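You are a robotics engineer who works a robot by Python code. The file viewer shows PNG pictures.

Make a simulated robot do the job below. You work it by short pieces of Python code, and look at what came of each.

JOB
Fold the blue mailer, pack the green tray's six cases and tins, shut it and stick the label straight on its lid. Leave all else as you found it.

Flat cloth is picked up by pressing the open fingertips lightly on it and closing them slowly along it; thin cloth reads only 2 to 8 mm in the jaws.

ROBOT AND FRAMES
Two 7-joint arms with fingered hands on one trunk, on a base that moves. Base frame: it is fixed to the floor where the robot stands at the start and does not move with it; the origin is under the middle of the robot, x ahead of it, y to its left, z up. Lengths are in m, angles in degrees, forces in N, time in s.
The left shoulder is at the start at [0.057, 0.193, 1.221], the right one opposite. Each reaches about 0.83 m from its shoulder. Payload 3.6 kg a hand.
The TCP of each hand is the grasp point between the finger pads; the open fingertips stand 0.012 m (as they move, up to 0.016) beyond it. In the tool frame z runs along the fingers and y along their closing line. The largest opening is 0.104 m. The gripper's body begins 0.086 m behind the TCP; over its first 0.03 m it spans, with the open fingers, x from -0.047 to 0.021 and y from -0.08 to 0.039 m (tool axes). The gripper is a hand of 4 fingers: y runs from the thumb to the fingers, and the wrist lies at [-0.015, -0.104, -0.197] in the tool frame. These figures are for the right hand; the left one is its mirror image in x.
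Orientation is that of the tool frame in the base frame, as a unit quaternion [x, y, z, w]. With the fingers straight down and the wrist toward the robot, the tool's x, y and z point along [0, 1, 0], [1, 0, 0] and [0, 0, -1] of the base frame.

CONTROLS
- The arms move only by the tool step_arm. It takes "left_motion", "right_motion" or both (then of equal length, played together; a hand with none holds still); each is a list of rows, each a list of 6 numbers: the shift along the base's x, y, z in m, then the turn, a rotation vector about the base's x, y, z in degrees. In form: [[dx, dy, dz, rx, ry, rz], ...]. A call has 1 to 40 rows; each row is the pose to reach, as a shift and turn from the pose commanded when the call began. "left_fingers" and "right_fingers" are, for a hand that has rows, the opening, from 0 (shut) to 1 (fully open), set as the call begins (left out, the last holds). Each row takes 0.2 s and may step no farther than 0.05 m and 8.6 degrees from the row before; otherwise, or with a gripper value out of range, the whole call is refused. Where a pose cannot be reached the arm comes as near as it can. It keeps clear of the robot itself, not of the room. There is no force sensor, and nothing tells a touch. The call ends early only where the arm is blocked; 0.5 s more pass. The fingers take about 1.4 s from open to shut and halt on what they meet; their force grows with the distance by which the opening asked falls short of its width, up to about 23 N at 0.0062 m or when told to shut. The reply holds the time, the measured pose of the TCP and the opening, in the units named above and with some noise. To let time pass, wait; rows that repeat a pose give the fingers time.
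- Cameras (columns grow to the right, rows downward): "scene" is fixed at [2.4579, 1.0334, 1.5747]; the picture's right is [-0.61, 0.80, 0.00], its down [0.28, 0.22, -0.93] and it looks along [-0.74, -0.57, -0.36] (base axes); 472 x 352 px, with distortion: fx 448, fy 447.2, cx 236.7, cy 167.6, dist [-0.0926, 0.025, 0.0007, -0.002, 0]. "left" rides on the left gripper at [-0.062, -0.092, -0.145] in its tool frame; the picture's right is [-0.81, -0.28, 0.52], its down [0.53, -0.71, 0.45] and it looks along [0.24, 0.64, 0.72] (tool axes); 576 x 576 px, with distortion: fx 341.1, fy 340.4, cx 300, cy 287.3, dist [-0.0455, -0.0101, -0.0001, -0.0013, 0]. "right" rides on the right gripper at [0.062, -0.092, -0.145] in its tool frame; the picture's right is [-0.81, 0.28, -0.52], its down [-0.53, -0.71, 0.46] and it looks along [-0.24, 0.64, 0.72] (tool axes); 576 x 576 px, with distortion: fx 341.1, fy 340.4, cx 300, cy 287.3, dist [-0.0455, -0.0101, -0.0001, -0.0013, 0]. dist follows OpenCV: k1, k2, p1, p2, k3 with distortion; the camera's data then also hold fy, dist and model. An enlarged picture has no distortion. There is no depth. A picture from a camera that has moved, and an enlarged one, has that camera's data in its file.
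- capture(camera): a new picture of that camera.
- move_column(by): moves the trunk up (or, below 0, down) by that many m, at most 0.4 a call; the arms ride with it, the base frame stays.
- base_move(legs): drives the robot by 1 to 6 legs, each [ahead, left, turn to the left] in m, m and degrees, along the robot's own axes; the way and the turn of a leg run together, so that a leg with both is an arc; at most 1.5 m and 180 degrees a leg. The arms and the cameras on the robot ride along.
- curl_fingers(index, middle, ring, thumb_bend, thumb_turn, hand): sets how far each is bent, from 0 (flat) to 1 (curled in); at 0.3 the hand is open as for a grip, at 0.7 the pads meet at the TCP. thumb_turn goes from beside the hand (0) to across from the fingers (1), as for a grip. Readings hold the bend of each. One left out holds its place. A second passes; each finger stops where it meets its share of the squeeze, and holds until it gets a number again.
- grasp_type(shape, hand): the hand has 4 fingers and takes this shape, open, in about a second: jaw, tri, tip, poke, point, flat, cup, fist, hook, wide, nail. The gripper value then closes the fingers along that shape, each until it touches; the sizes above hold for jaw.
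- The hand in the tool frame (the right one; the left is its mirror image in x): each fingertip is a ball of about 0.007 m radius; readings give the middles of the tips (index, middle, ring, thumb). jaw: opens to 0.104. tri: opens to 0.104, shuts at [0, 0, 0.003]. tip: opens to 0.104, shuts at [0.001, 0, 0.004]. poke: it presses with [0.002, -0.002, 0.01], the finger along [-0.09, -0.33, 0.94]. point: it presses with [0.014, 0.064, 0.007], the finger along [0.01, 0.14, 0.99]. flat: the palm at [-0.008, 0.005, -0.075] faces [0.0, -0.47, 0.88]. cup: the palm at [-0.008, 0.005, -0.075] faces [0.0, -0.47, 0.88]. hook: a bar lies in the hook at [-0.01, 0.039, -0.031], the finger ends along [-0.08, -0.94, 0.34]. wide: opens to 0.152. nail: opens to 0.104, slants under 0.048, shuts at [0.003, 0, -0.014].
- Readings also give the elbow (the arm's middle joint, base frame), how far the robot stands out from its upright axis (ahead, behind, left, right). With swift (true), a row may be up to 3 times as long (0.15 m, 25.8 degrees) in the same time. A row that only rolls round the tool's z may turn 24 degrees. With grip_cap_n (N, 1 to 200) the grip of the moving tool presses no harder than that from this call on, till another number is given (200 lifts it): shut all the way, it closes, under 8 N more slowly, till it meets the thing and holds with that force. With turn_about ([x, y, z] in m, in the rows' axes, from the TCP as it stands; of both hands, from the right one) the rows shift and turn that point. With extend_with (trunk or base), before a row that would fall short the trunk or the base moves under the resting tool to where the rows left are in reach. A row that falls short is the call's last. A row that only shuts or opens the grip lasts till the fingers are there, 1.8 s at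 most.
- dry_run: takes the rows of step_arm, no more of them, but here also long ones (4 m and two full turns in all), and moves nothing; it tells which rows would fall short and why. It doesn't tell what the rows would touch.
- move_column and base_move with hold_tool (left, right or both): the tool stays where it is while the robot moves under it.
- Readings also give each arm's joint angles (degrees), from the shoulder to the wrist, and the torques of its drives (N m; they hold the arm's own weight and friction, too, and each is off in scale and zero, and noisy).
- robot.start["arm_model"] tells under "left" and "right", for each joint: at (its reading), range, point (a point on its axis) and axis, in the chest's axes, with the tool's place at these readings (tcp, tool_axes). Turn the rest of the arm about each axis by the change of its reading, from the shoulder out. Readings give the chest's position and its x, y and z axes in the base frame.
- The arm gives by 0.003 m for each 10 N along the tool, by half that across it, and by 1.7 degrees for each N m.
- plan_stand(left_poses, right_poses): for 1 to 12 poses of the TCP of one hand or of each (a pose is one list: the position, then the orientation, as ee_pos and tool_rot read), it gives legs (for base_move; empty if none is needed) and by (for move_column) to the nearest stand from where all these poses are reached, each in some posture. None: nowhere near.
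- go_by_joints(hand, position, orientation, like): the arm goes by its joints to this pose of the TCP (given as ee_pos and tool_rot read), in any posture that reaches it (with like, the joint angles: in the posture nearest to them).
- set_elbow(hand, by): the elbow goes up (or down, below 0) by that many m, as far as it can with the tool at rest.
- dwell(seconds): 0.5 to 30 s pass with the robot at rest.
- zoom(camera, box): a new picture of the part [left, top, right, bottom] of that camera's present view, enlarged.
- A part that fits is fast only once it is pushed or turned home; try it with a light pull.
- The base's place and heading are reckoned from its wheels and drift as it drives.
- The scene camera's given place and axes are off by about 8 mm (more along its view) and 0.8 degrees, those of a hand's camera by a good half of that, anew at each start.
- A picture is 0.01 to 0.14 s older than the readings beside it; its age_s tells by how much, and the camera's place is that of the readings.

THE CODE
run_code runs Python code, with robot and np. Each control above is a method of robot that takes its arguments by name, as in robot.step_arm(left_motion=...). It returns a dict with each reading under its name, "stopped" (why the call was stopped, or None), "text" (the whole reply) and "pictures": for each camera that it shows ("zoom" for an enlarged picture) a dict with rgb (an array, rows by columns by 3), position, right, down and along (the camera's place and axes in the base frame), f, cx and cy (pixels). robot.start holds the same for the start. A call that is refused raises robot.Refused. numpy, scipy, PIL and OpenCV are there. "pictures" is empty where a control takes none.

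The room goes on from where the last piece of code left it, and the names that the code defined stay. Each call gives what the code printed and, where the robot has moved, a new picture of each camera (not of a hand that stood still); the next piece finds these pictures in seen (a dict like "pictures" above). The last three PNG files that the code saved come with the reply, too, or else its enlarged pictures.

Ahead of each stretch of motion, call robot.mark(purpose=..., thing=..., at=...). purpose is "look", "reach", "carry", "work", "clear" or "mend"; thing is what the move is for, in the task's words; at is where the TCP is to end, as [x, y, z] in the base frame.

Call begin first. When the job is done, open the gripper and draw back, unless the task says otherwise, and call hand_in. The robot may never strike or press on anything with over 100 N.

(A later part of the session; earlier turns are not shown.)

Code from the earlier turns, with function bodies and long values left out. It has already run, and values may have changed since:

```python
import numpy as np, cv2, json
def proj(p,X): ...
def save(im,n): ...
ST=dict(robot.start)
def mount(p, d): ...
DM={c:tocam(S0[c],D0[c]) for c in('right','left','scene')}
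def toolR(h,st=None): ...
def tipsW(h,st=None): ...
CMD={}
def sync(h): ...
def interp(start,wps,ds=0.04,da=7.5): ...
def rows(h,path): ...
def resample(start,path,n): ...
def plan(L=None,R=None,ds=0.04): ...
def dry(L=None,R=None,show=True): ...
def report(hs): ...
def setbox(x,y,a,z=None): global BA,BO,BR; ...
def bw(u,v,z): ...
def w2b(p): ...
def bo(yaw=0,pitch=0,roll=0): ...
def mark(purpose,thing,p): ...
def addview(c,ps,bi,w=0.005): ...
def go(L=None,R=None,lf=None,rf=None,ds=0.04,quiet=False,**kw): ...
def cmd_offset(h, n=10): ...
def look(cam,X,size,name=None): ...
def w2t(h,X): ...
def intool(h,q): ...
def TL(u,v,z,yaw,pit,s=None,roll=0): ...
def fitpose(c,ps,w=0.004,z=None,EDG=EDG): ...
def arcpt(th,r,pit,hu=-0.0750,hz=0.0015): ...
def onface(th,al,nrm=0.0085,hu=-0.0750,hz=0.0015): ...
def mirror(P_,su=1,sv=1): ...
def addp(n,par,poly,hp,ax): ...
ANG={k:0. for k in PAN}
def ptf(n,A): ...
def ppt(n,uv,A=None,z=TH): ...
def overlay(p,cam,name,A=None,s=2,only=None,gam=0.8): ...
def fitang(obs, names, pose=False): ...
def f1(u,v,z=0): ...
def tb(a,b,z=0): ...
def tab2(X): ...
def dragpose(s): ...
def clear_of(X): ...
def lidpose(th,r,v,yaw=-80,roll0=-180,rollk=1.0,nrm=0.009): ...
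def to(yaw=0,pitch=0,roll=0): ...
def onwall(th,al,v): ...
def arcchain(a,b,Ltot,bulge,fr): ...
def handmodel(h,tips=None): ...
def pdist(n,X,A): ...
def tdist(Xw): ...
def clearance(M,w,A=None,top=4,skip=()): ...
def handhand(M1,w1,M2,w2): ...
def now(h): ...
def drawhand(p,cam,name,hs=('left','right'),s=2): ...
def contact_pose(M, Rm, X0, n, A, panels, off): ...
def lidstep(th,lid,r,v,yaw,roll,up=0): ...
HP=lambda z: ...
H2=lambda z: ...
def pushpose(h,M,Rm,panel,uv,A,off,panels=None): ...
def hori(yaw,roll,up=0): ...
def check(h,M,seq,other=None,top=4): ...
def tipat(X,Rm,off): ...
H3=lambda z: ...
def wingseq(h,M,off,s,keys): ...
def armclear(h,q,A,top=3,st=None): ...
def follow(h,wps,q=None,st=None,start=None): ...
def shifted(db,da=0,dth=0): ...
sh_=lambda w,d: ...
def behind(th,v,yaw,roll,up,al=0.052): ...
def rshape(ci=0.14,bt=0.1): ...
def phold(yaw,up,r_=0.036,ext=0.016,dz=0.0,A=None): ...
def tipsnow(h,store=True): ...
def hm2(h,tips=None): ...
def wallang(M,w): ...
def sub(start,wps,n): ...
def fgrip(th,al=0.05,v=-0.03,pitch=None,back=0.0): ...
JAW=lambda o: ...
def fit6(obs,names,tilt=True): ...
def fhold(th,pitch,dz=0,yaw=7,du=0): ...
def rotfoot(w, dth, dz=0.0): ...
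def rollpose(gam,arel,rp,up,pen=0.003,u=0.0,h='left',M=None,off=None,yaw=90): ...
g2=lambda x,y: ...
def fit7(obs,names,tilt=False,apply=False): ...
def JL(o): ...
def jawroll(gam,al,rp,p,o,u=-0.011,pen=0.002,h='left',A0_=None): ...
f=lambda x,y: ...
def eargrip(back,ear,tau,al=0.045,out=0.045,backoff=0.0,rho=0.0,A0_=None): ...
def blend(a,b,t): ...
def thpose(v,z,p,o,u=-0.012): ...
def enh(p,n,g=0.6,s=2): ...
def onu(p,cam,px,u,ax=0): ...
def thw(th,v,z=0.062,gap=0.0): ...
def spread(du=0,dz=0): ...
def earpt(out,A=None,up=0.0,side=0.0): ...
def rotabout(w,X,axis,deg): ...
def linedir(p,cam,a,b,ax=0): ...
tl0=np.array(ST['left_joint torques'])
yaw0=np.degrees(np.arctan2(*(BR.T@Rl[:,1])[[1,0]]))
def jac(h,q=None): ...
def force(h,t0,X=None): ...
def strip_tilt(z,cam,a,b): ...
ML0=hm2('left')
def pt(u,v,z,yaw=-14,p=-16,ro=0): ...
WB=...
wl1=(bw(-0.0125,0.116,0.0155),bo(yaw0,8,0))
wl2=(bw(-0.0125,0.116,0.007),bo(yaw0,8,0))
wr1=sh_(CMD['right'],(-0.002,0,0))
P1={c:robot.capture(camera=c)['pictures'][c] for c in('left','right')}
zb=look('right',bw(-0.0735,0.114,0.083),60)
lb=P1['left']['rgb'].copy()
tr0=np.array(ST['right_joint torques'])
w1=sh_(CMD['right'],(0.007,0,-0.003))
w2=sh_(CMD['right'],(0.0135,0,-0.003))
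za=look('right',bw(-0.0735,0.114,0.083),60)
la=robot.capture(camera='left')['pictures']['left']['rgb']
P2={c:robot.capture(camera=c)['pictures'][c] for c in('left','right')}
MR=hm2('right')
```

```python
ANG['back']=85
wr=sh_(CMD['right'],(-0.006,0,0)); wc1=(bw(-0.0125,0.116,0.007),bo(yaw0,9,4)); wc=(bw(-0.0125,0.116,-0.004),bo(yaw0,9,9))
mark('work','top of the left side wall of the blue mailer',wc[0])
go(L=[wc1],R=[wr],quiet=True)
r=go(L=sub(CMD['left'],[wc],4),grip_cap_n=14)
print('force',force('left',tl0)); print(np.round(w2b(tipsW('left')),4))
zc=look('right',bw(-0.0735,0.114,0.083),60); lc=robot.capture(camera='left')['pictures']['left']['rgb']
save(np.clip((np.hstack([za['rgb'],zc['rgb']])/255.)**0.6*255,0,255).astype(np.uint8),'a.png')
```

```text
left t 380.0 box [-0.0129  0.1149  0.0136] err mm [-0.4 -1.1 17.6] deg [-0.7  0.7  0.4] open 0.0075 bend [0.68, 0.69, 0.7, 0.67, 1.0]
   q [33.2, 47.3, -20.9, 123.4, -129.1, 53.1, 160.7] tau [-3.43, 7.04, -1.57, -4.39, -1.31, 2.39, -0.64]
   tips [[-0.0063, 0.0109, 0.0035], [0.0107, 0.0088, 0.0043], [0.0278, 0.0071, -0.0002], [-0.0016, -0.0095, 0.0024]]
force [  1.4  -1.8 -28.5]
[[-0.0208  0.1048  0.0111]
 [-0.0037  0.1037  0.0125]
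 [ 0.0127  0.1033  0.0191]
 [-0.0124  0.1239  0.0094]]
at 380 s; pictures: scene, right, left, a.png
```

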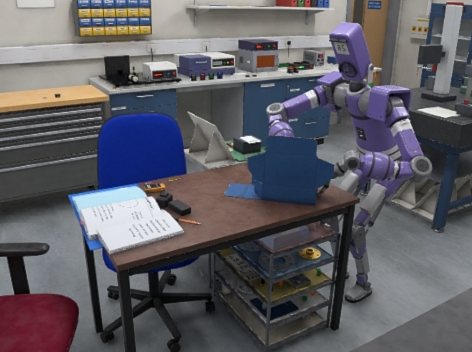

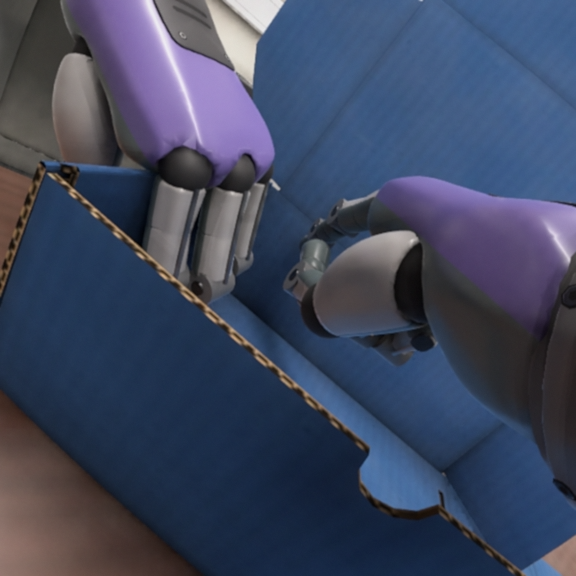

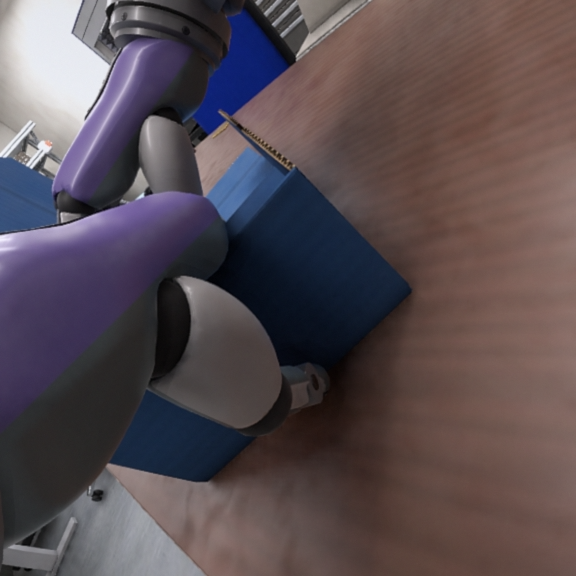

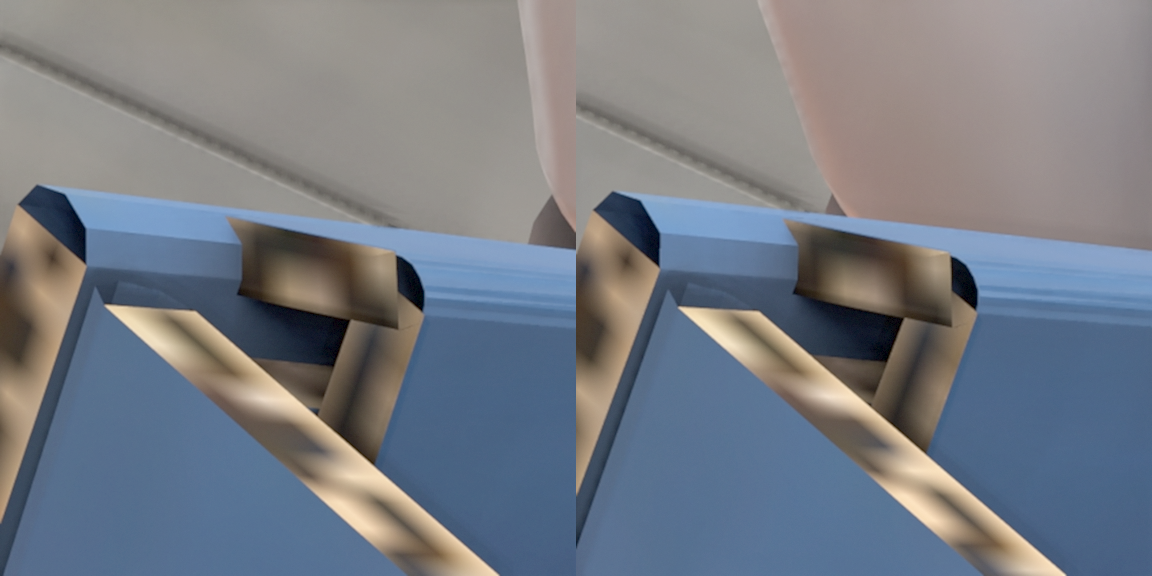

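```python
MR=hm2('right'); ML0=hm2('left'); wLn=(np.array(ST['left_ee_pos']),toolR('left'))
def vis(w,X,side='right',others=()):
    s=1 if side=='right' else -1; C=w[0]+w[1]@np.array([s*0.062,-0.092,-0.145]); ax=w[1]@np.array([-s*0.24,0.64,0.72]); d=X-C; L_=np.linalg.norm(d)
    S_=C+d*np.linspace(0.15,0.93,40)[:,None]; out=[]
    for M,ww in others:
        k=[i for i,n in enumerate(M[0]) if n!='cam']; Y=M[1][k]@ww[1].T+ww[0]; out.append((np.linalg.norm(S_[:,None]-Y[None],axis=2)-M[2][k]).min())
    out.append(min(pdist(n,w2b(S_),ANG).min() for n in('front','lid','back')))
    return round(np.degrees(np.arccos(d@ax/L_))),round(L_,3),np.round(np.array(out)*1000).astype(int).tolist(),np.round(w2b(C),3)
Xt=bw(-0.046,0.111,0.004)
for yaw in(25,40,55):
  for p_ in(10,-5):
    for v in(0.02,-0.03):
        w=pt(0.045,v,0.085,yaw,p_); q,e,an=follow('right',[w])[-1]
        print(yaw,p_,v,vis(w,Xt,others=[(MR,w),(ML0,wLn)]),clearance(MR,w,top=1),handhand(MR,w,ML0,wLn)[0],np.round(q,0),round(e,3))
```

```text
25 10 0.02 (36, np.float64(0.25), [53, 21, 0], array([-0.134, -0.011,  0.203])) [(25.9, 'lid', 'index7')] 60 [ 113.   25. -101.   86.   98.  -30.  -20.] 0.001
25 10 -0.03 (42, np.float64(0.278), [59, 20, 0], array([-0.134, -0.061,  0.203])) [(25.9, 'lid', 'index7')] 103 [108.  26. -92.  77. 105. -38. -35.] 0.001
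25 -5 0.02 (34, np.float64(0.269), [53, 17, 9], array([-0.101,  0.004,  0.245])) [(21.3, 'lid', 'index6')] 60 [ 125.   15. -111.   80.  105.  -40.  -15.] 0.0
25 -5 -0.03 (40, np.float64(0.292), [59, 16, 9], array([-0.101, -0.046,  0.245])) [(21.3, 'lid', 'index6')] 103 [ 119.   17. -102.   71.  106.  -48.  -26.] 0.001
40 10 0.02 (34, np.float64(0.271), [54, 19, 0], array([-0.12 , -0.056,  0.203])) [(26.3, 'lid', 'index7')] 60 [104.  19. -84.  69. 110. -50. -52.] 0.001
40 10 -0.03 (38, np.float64(0.304), [59, 19, 0], array([-0.12 , -0.106,  0.203])) [(26.3, 'lid', 'index7')] 103 [102.  17. -76.  57. 111. -59. -62.] 0.001
40 -5 0.02 (32, np.float64(0.284), [53, 15, 12], array([-0.092, -0.033,  0.245])) [(20.3, 'lid', 'ring1')] 60 [ 140.   -2. -145.   66.   -2.   37.  106.] 0.0
40 -5 -0.03 (37, np.float64(0.313), [58, 15, 12], array([-0.092, -0.083,  0.245])) [(20.3, 'lid', 'ring1')] 102 [ 135.   -0. -145.   55.   -3.   46.  102.] 0.001
55 10 0.02 (31, np.float64(0.292), [53, 16, 7], array([-0.095, -0.097,  0.203])) [(16.4, 'lid', 'ring2')] 59 [104.   7. -77.  44. 116. -69. -77.] 0.001
55 10 -0.03 (34, np.float64(0.329), [57, 16, 8], array([-0.095, -0.147,  0.203])) [(16.4, 'lid', 'ring2')] 102 [108.  -5. -70.  11. 114. -81. -95.] 2.116
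55 -5 0.02 (30, np.float64(0.3), [53, 12, 18], array([-0.074, -0.067,  0.245])) [(8.7, 'lid', 'ring1')] 59 [ 133.   -7. -145.   47.   -1.   55.   92.] 0.001
55 -5 -0.03 (34, np.float64(0.332), [56, 13, 18], array([-0.074, -0.117,  0.245])) [(8.7, 'lid', 'ring1')] 101 [ 124.   -8. -145.   25.   -3.   69.   89.] 0.005
at 380 s; pictures: none, as the robot has not moved
```

```python
w=pt(0.035,0.03,0.092,17,-8); wm=pt(0.048,0.05,0.082,17,12)
print(vis(w,Xt,others=[(MR,w),(ML0,wLn)]),clearance(MR,w,top=1),clearance(MR,wm,top=1),handhand(MR,wm,ML0,wLn),[np.round(x[0],0) for x in follow('right',[wm,w])])
t=dry(R=[wm,w])
if t.startswith('every'):
    mark('look','tab and slot of the left inner wall',w[0])
    go(R=[wm,w])
    z1=look('right',bw(-0.042,0.111,0.006),70); enh(z1,'a.png',0.45)
    z2=look('right',bw(0.0,0.111,0.04),220); enh(z2,'b.png',0.5)
```

```text
(31, np.float64(0.271), [51, 18, 9], array([-0.104,  0.037,  0.259])) [(30.3, 'lid', 'index6')] [(22.9, 'lid', 'index7')] (32, 'thumb6', 'ring2') [array([ 119.,   23., -112.,   96.,   63.,  -21.,   28.]), array([ 127.,   16., -110.,   88.,   93.,  -43.,    7.])]
every row is in reach
right t 382.0 box [-0.018  -0.0016  0.1003] err mm [-0.2 -0.5 -2.1] deg [-0.2 -0.4 -0. ] open 0.0 bend [0.29, 1.0, 1.0, 0.98, 0.88]
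   q [133.3, 13.2, -119.1, 87.8, 100.2, -35.6, 6.1] tau [18.0, 0.21, 7.14, -1.99, -0.03, 0.56, -0.03]
   tips [[0.0148, 0.0627, -0.0003], [-0.0096, -0.0065, -0.0582], [-0.0246, -0.0101, -0.0616], [0.0168, 0.0312, -0.0262]]
at 382 s; pictures: scene, right, a.png, b.png
```

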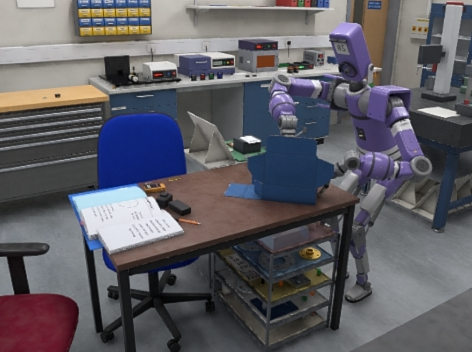

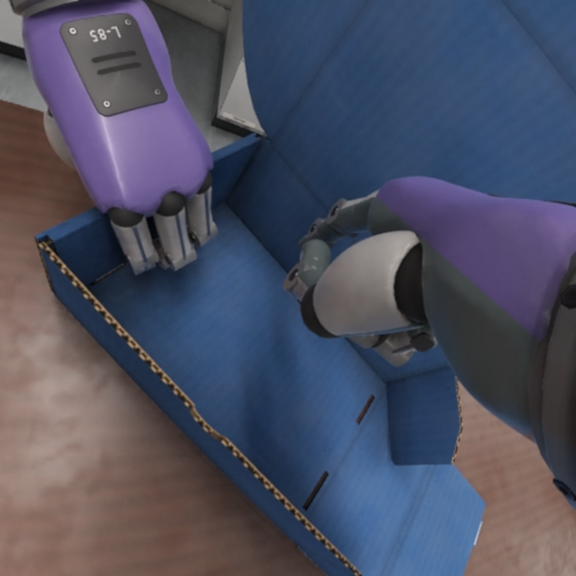

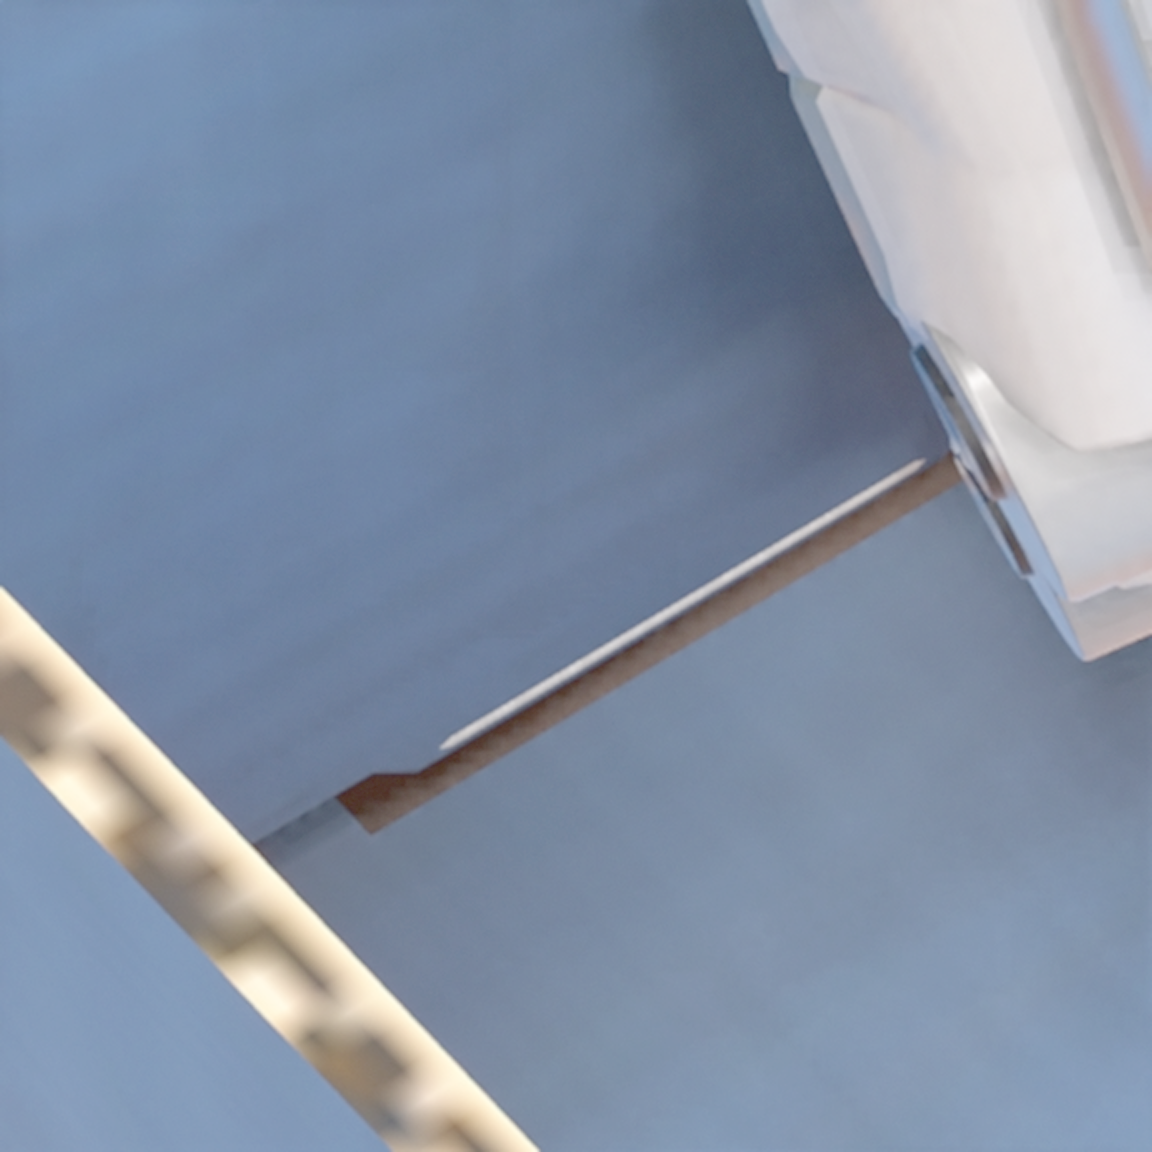

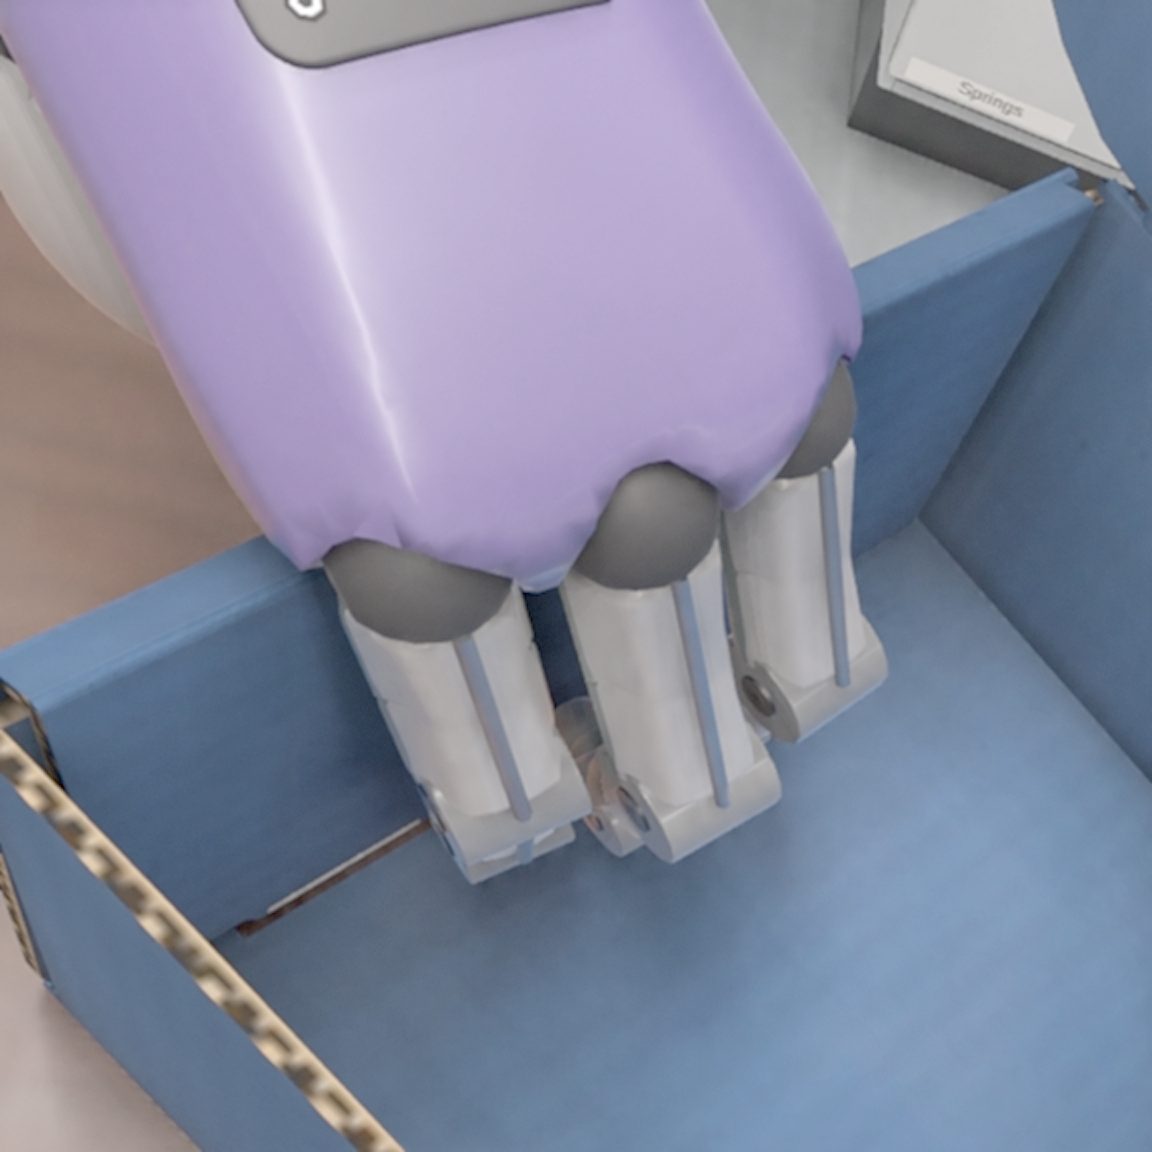

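```python
def orthoB(p,cam,u0,u1,v0,v1,z,res,name=None,g=0.6):
    Q=mount(p,DM[cam]); us=np.arange(u1,u0,-res); vs=np.arange(v1,v0,-res)
    G=np.stack(np.meshgrid(us,vs,indexing='ij'),-1); X=np.c_[G.reshape(-1,2),np.full(G.shape[0]*G.shape[1],z)]@BR.T+BO
    c=proj(Q,X).reshape(len(us),len(vs),2).astype(np.float32)
    im=cv2.remap(p['rgb'],c[...,0],c[...,1],cv2.INTER_CUBIC); im=np.clip((im/255.)**g*255,0,255).astype(np.uint8)
    if name: save(im,name)
    return im
z3=look('right',bw(0.0,-0.2,0.003),230); orthoB(z3,'right',-0.07,0.06,-0.30,-0.10,0.0028,0.00015,'a.png')
z4=look('right',bw(-0.04,-0.113,0.003),70); i1=orthoB(z4,'right',-0.062,-0.02,-0.125,-0.10,0.0028,0.00005); i2=orthoB(z1,'right',-0.062,-0.02,0.10,0.125,0.0028,0.00005,g=0.45); save(np.hstack([i2,i1]),'b.png')
z5=look('right',bw(0.075,0.114,0.08),50); enh(z5,'c.png',0.45)
```

```text
at 382 s; pictures: a.png, b.png, c.png
```

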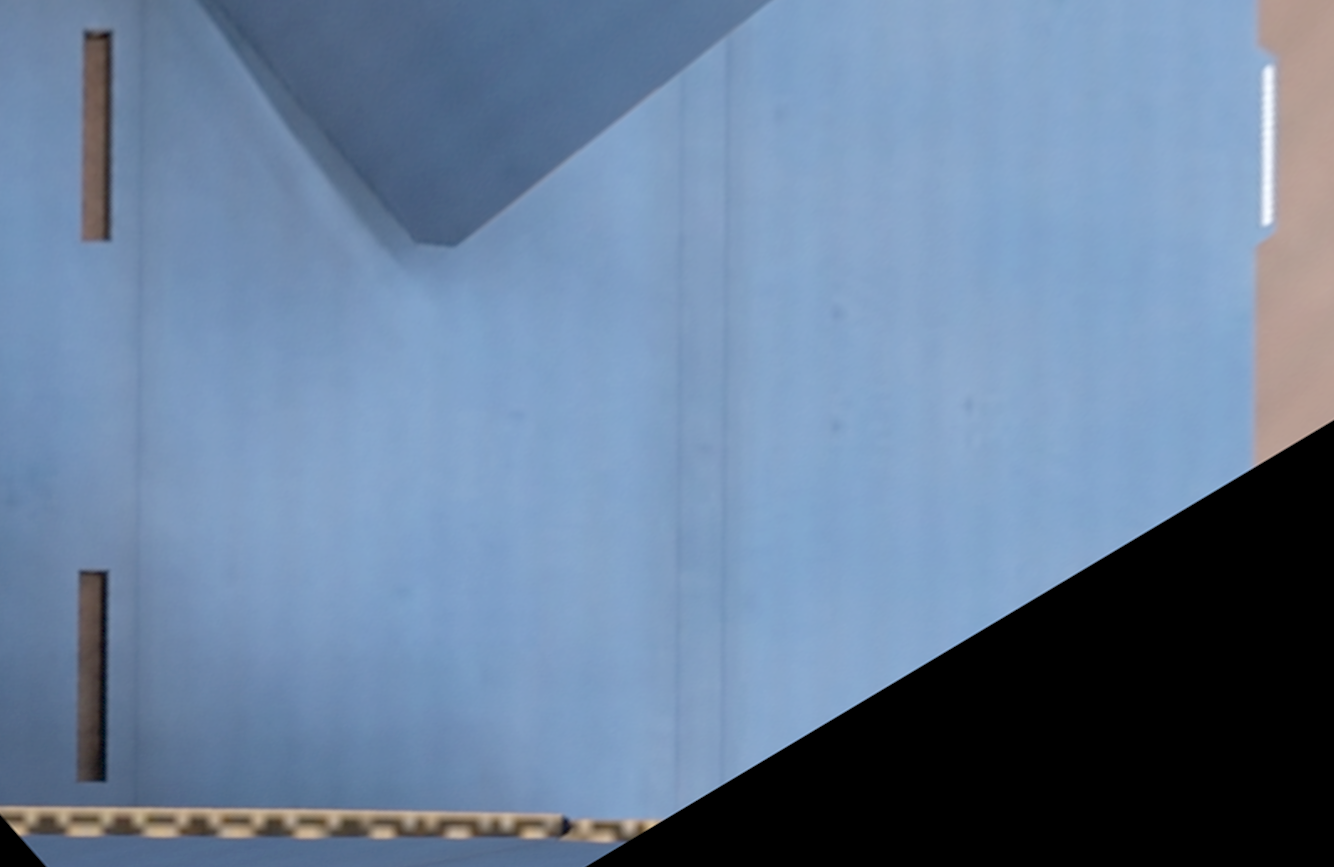

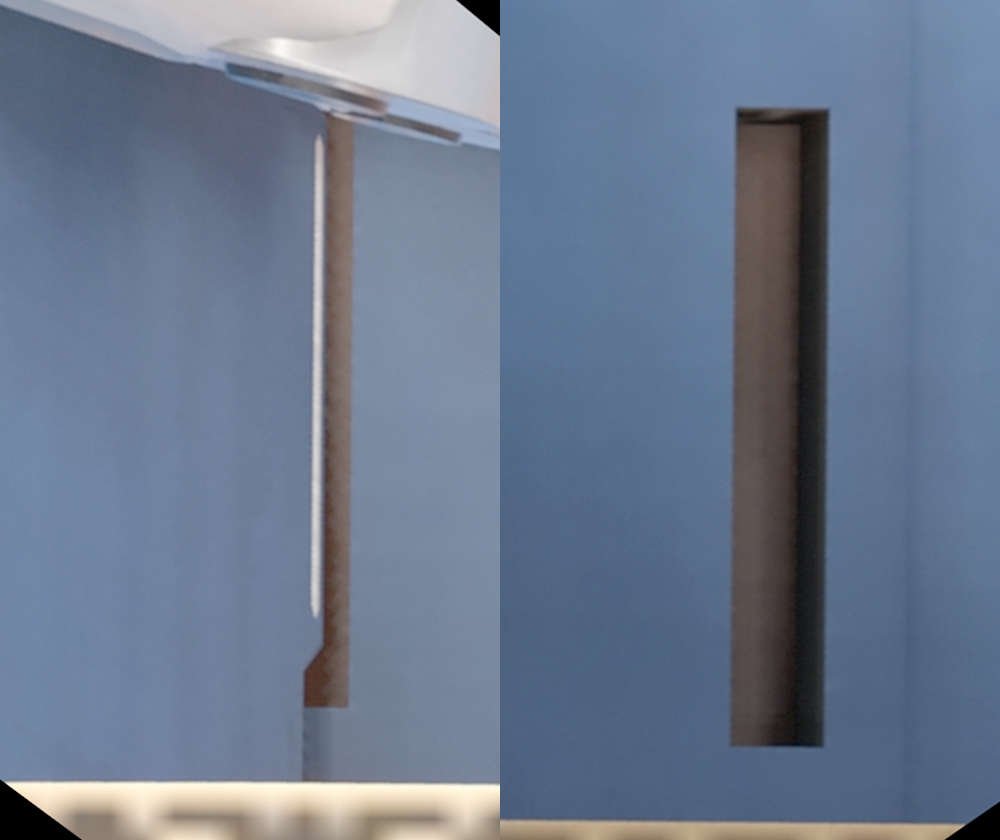

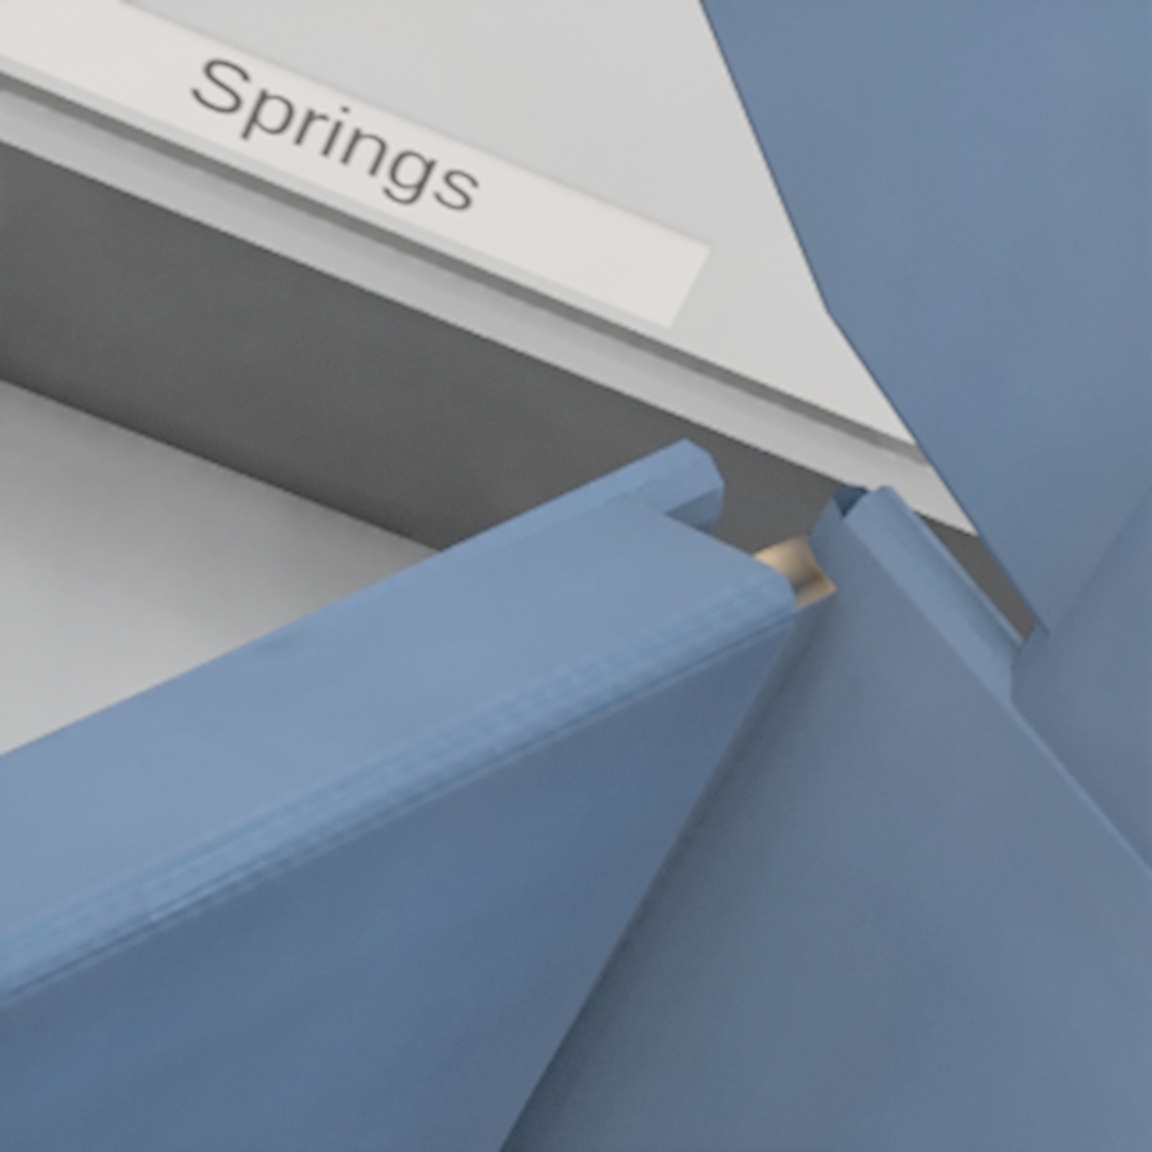

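```python
wc=(bw(-0.0135,0.116,-0.002),bo(yaw0,9,20))
print([np.round(x[0],0) for x in follow('left',[(bw(-0.0125,0.116,0.015),wc[1])])],handhand(ML0,(bw(-0.0125,0.116,0.015),wc[1]),MR,CMD['right']),clearance(ML0,(bw(-0.0125,0.116,0.015),wc[1]),top=6))
t=dry(L=[wc])
if t.startswith('every'):
    mark('work','top of the left side wall of the blue mailer',wc[0])
    r=go(L=sub(CMD['left'],[wc],4))
    print('force',force('left',tl0)); print(np.round(w2b(tipsW('left')),4))
    z1=look('right',bw(-0.042,0.111,0.006),70); enh(z1,'a.png',0.45)
    z2=look('right',bw(0.0,0.111,0.04),220); enh(z2,'b.png',0.5)
```

```text
[array([  29.,   45.,  -21.,  129., -145.,   53.,  161.])] (56, 'ring3', 'indexT') [(-11.9, 'stL', 'palm'), (-11.1, 'iwL', 'palm'), (-8.5, 'owL', 'palm'), (-3.8, 'efL', 'palm'), (1.2, 'base', 'indexT'), (2.3, 'ebL', 'ringT')]
every row is in reach
left t 383.2 box [-0.0133  0.1137  0.0147] err mm [ 0.2 -2.3 16.7] deg [-0.8  2.9  0.3] open 0.0075 bend [0.69, 0.69, 0.7, 0.67, 1.0]
   q [26.7, 39.2, -15.1, 127.9, -140.7, 56.6, 155.1] tau [-6.77, 6.08, -4.44, -4.46, -0.5, 3.61, -1.19]
   tips [[-0.006, 0.0102, 0.0029], [0.0117, 0.009, 0.0035], [0.0278, 0.0071, -0.0002], [-0.0017, -0.0096, 0.002]]
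force [ -6.3   1.9 -29.8]
[[-0.0204  0.1042  0.0119]
 [-0.0033  0.1024  0.0164]
 [ 0.0113  0.1025  0.0244]
 [-0.0123  0.1228  0.0107]]
at 383 s; pictures: scene, left, a.png, b.png
```

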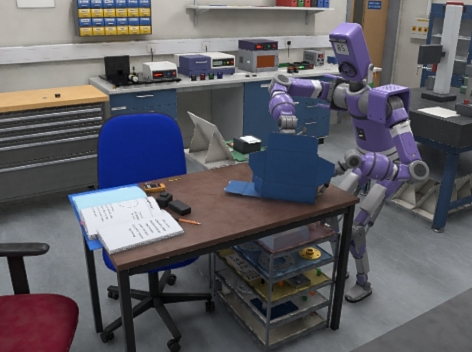

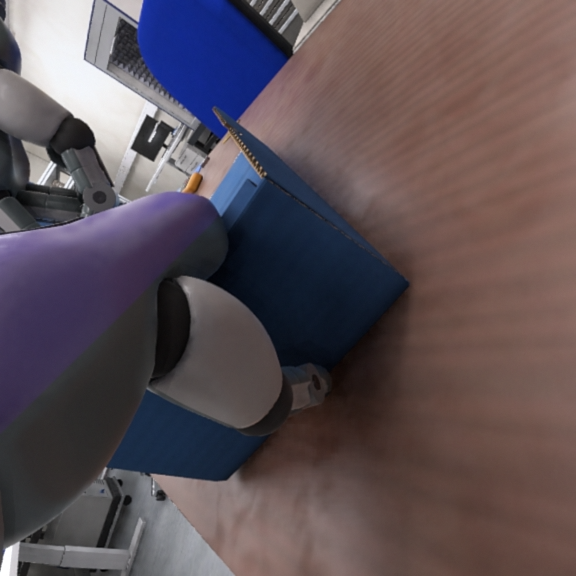

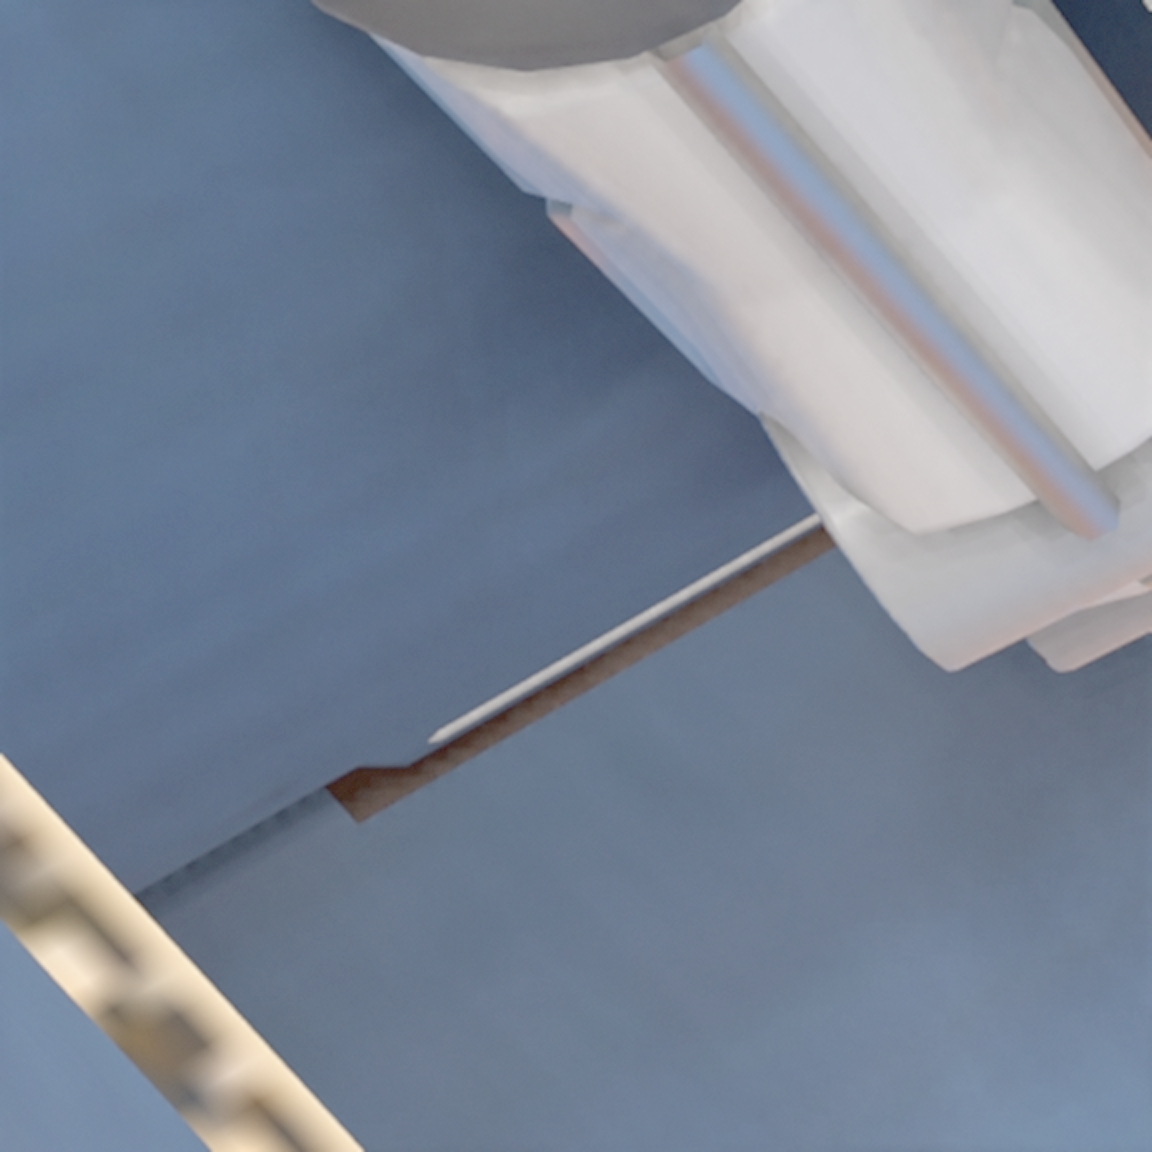

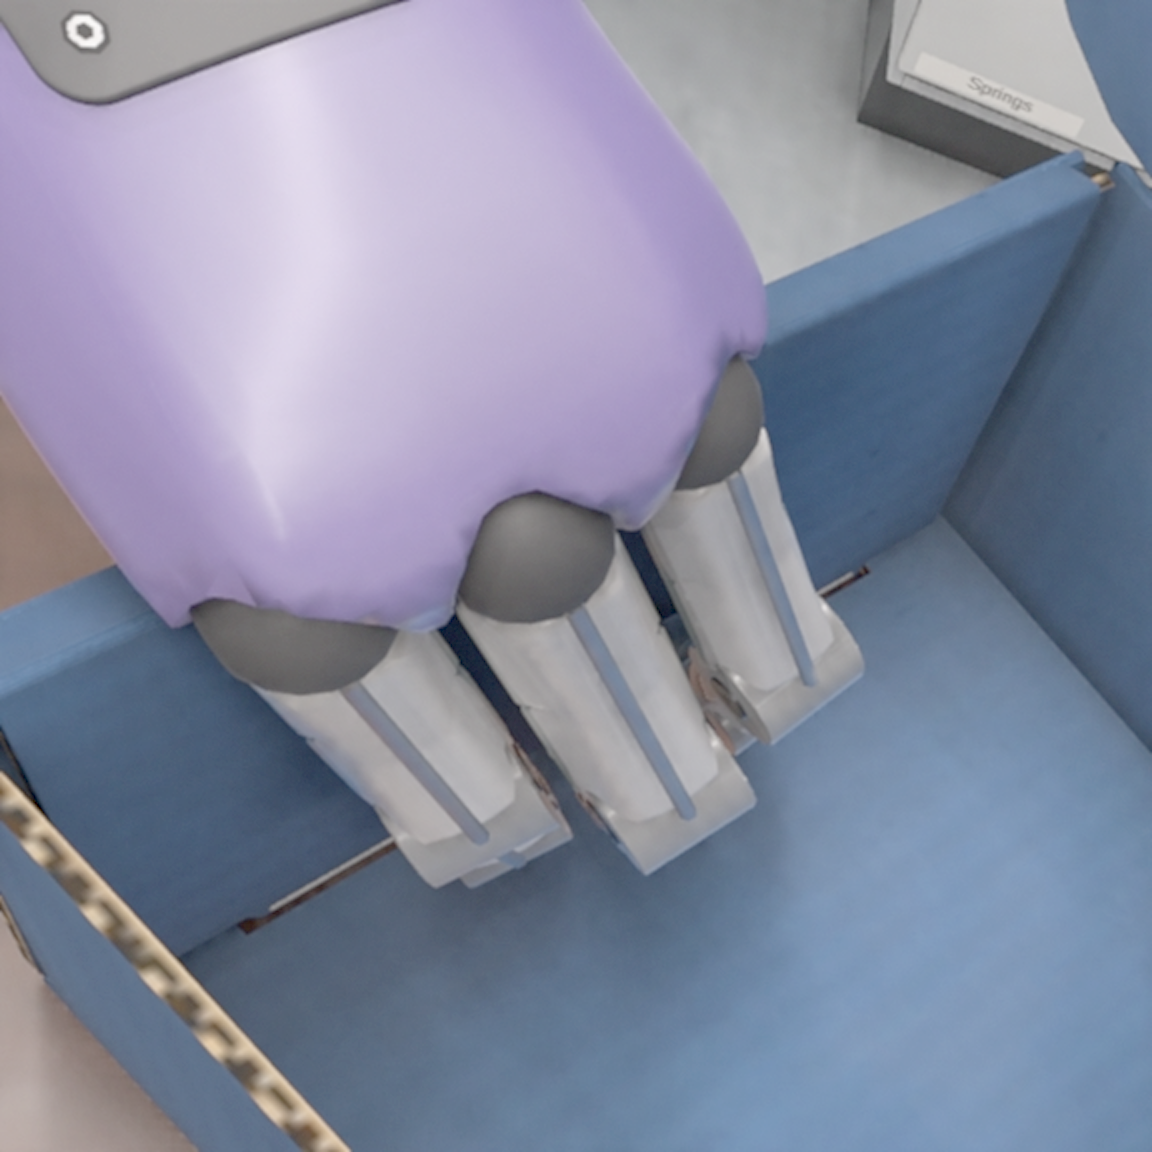

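```python
z5=look('right',bw(0.075,0.114,0.08),50); enh(z5,'a.png',0.45)
z6=look('right',bw(-0.075,0.114,0.08),70); enh(z6,'b.png',0.45)
z7=look('left',bw(-0.075,0.116,0.08),90); enh(z7,'c.png',0.45)
```

```text
at 383 s; pictures: a.png, b.png, c.png
```

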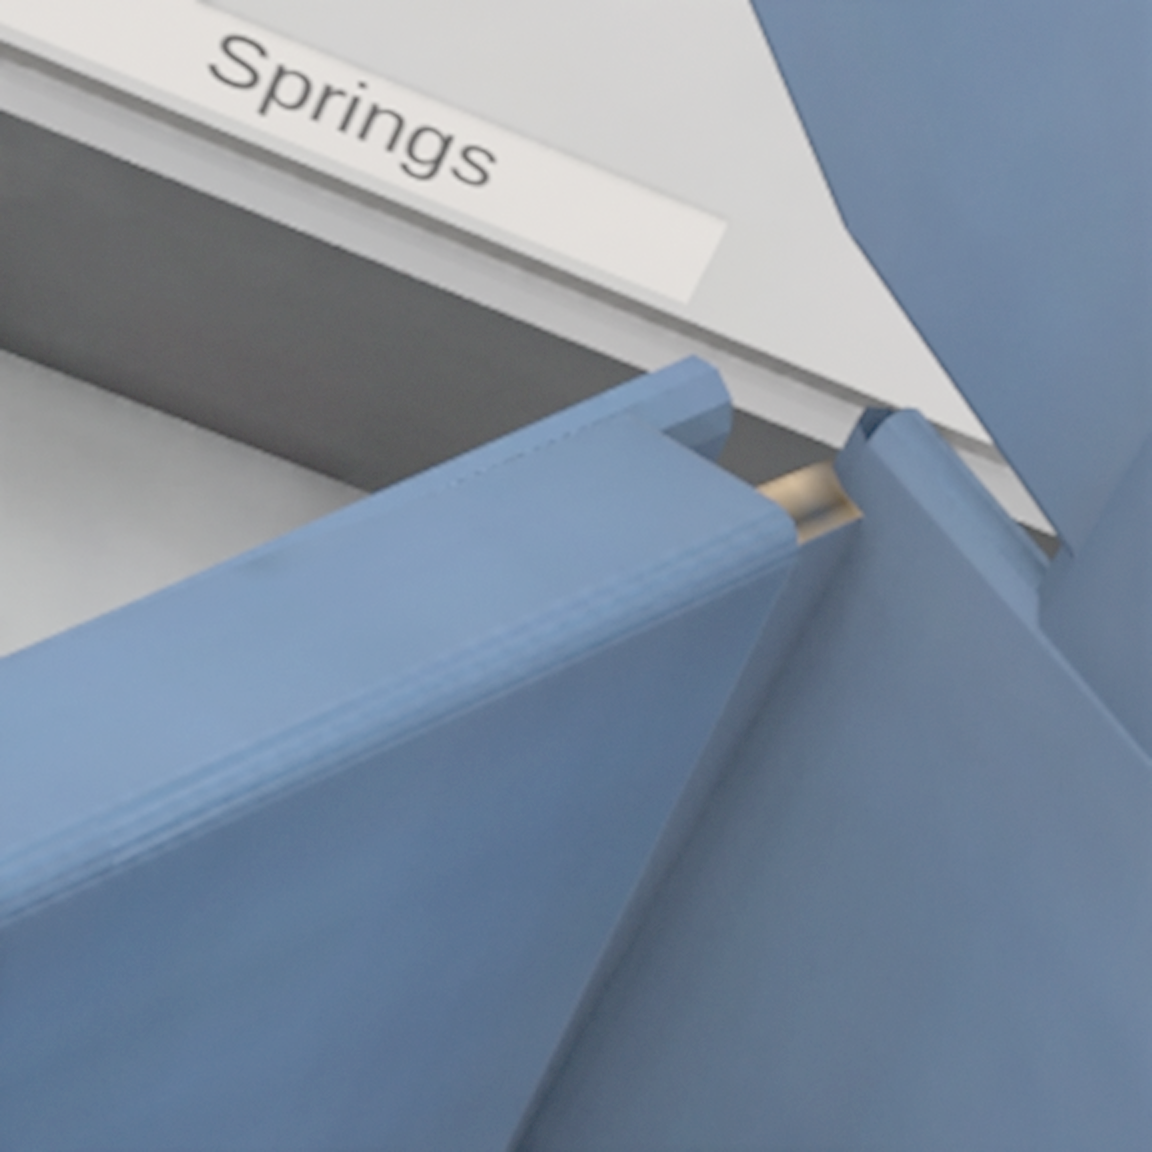

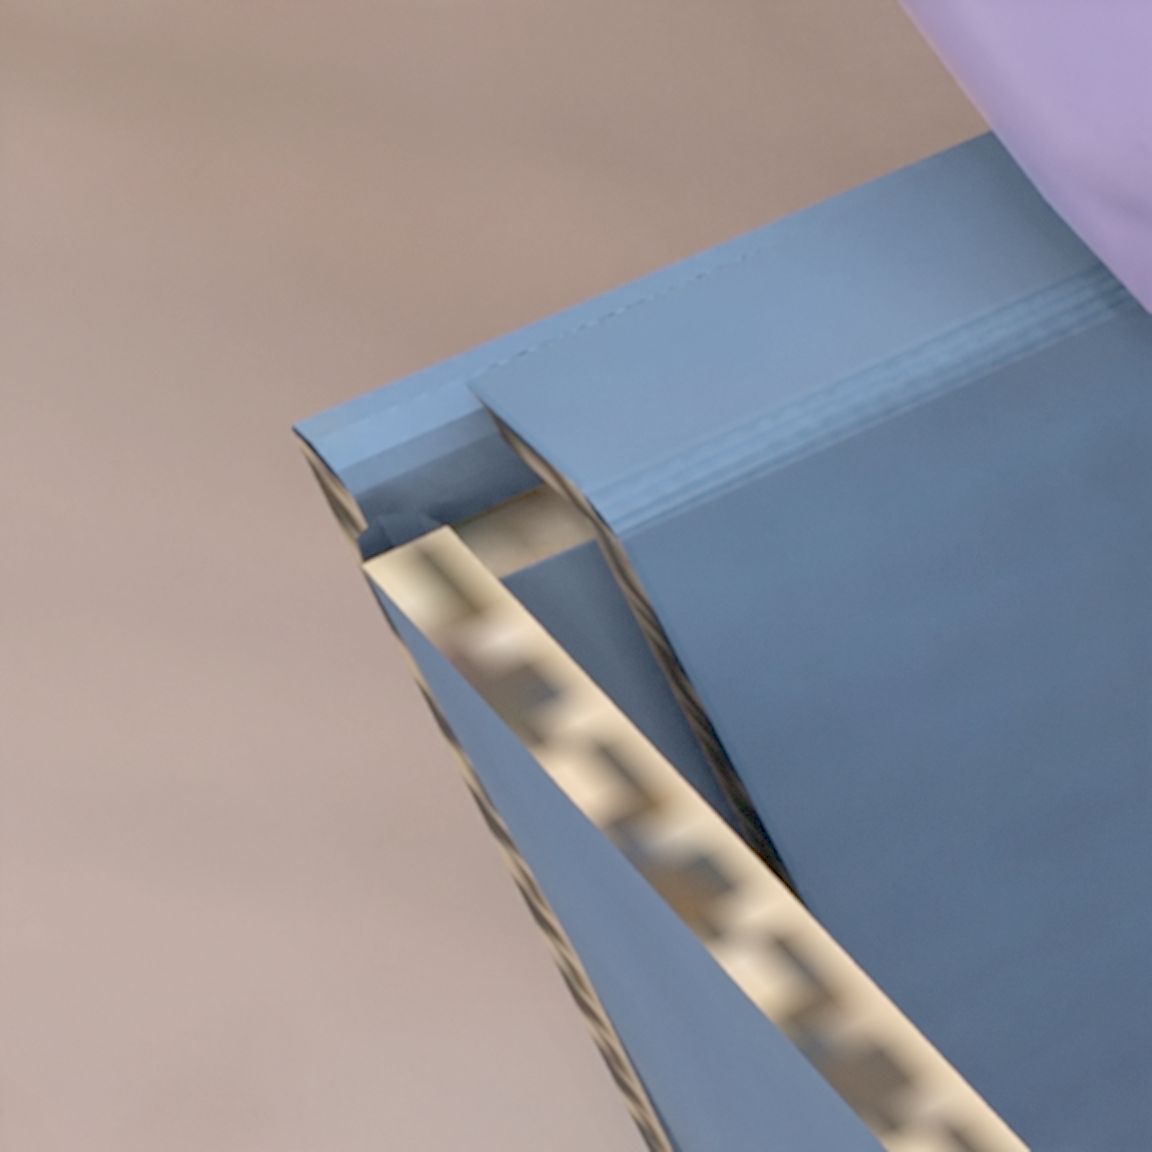

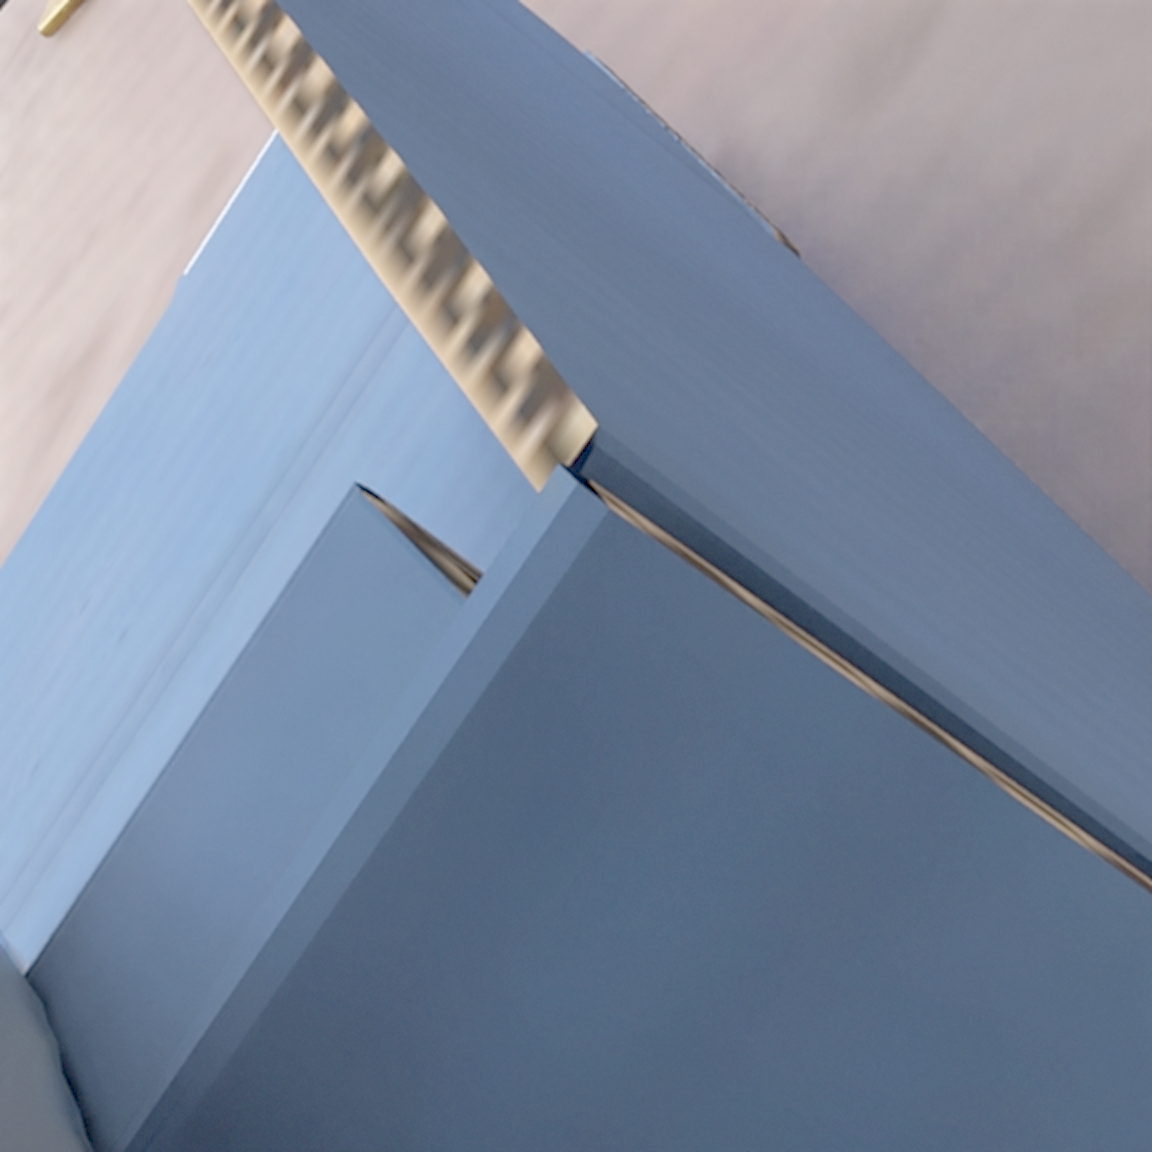

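```python
for nm,px in [('ow cap end',(700,358)),('back cap end',(900,412)),('back cap at lid',(1040,600))]:
    print(nm,np.round(onu(z5,'right',f(*px),0.0838,2),4))
print('strip rear',strip_tilt(z5,'right',(640,417),(780,505)),'ow end',strip_tilt(z7,'left',(1152,890),(608,510)),'strip front',strip_tilt(z6,'right',(470,383),(585,492)),'front top',strip_tilt(z6,'right',(445,527),(1030,1152)))
P3=robot.capture(camera='right')['pictures']['right']; overlay(P3,'right','a.png',A=dict(ANG,back=85,front=88),gam=0.6)
z8=look('right',bw(0.05,-0.14,0.05),130); enh(z8,'b.png',0.6)
```

```text
ow cap end [0.082  0.1177 0.0838]
back cap end [0.0876 0.1133 0.0838]
back cap at lid [0.0867 0.1057 0.0838]
strip rear 20.4 ow end 81.3 strip front 10.7 front top -5.8
at 383 s; pictures: a.png, b.png
```

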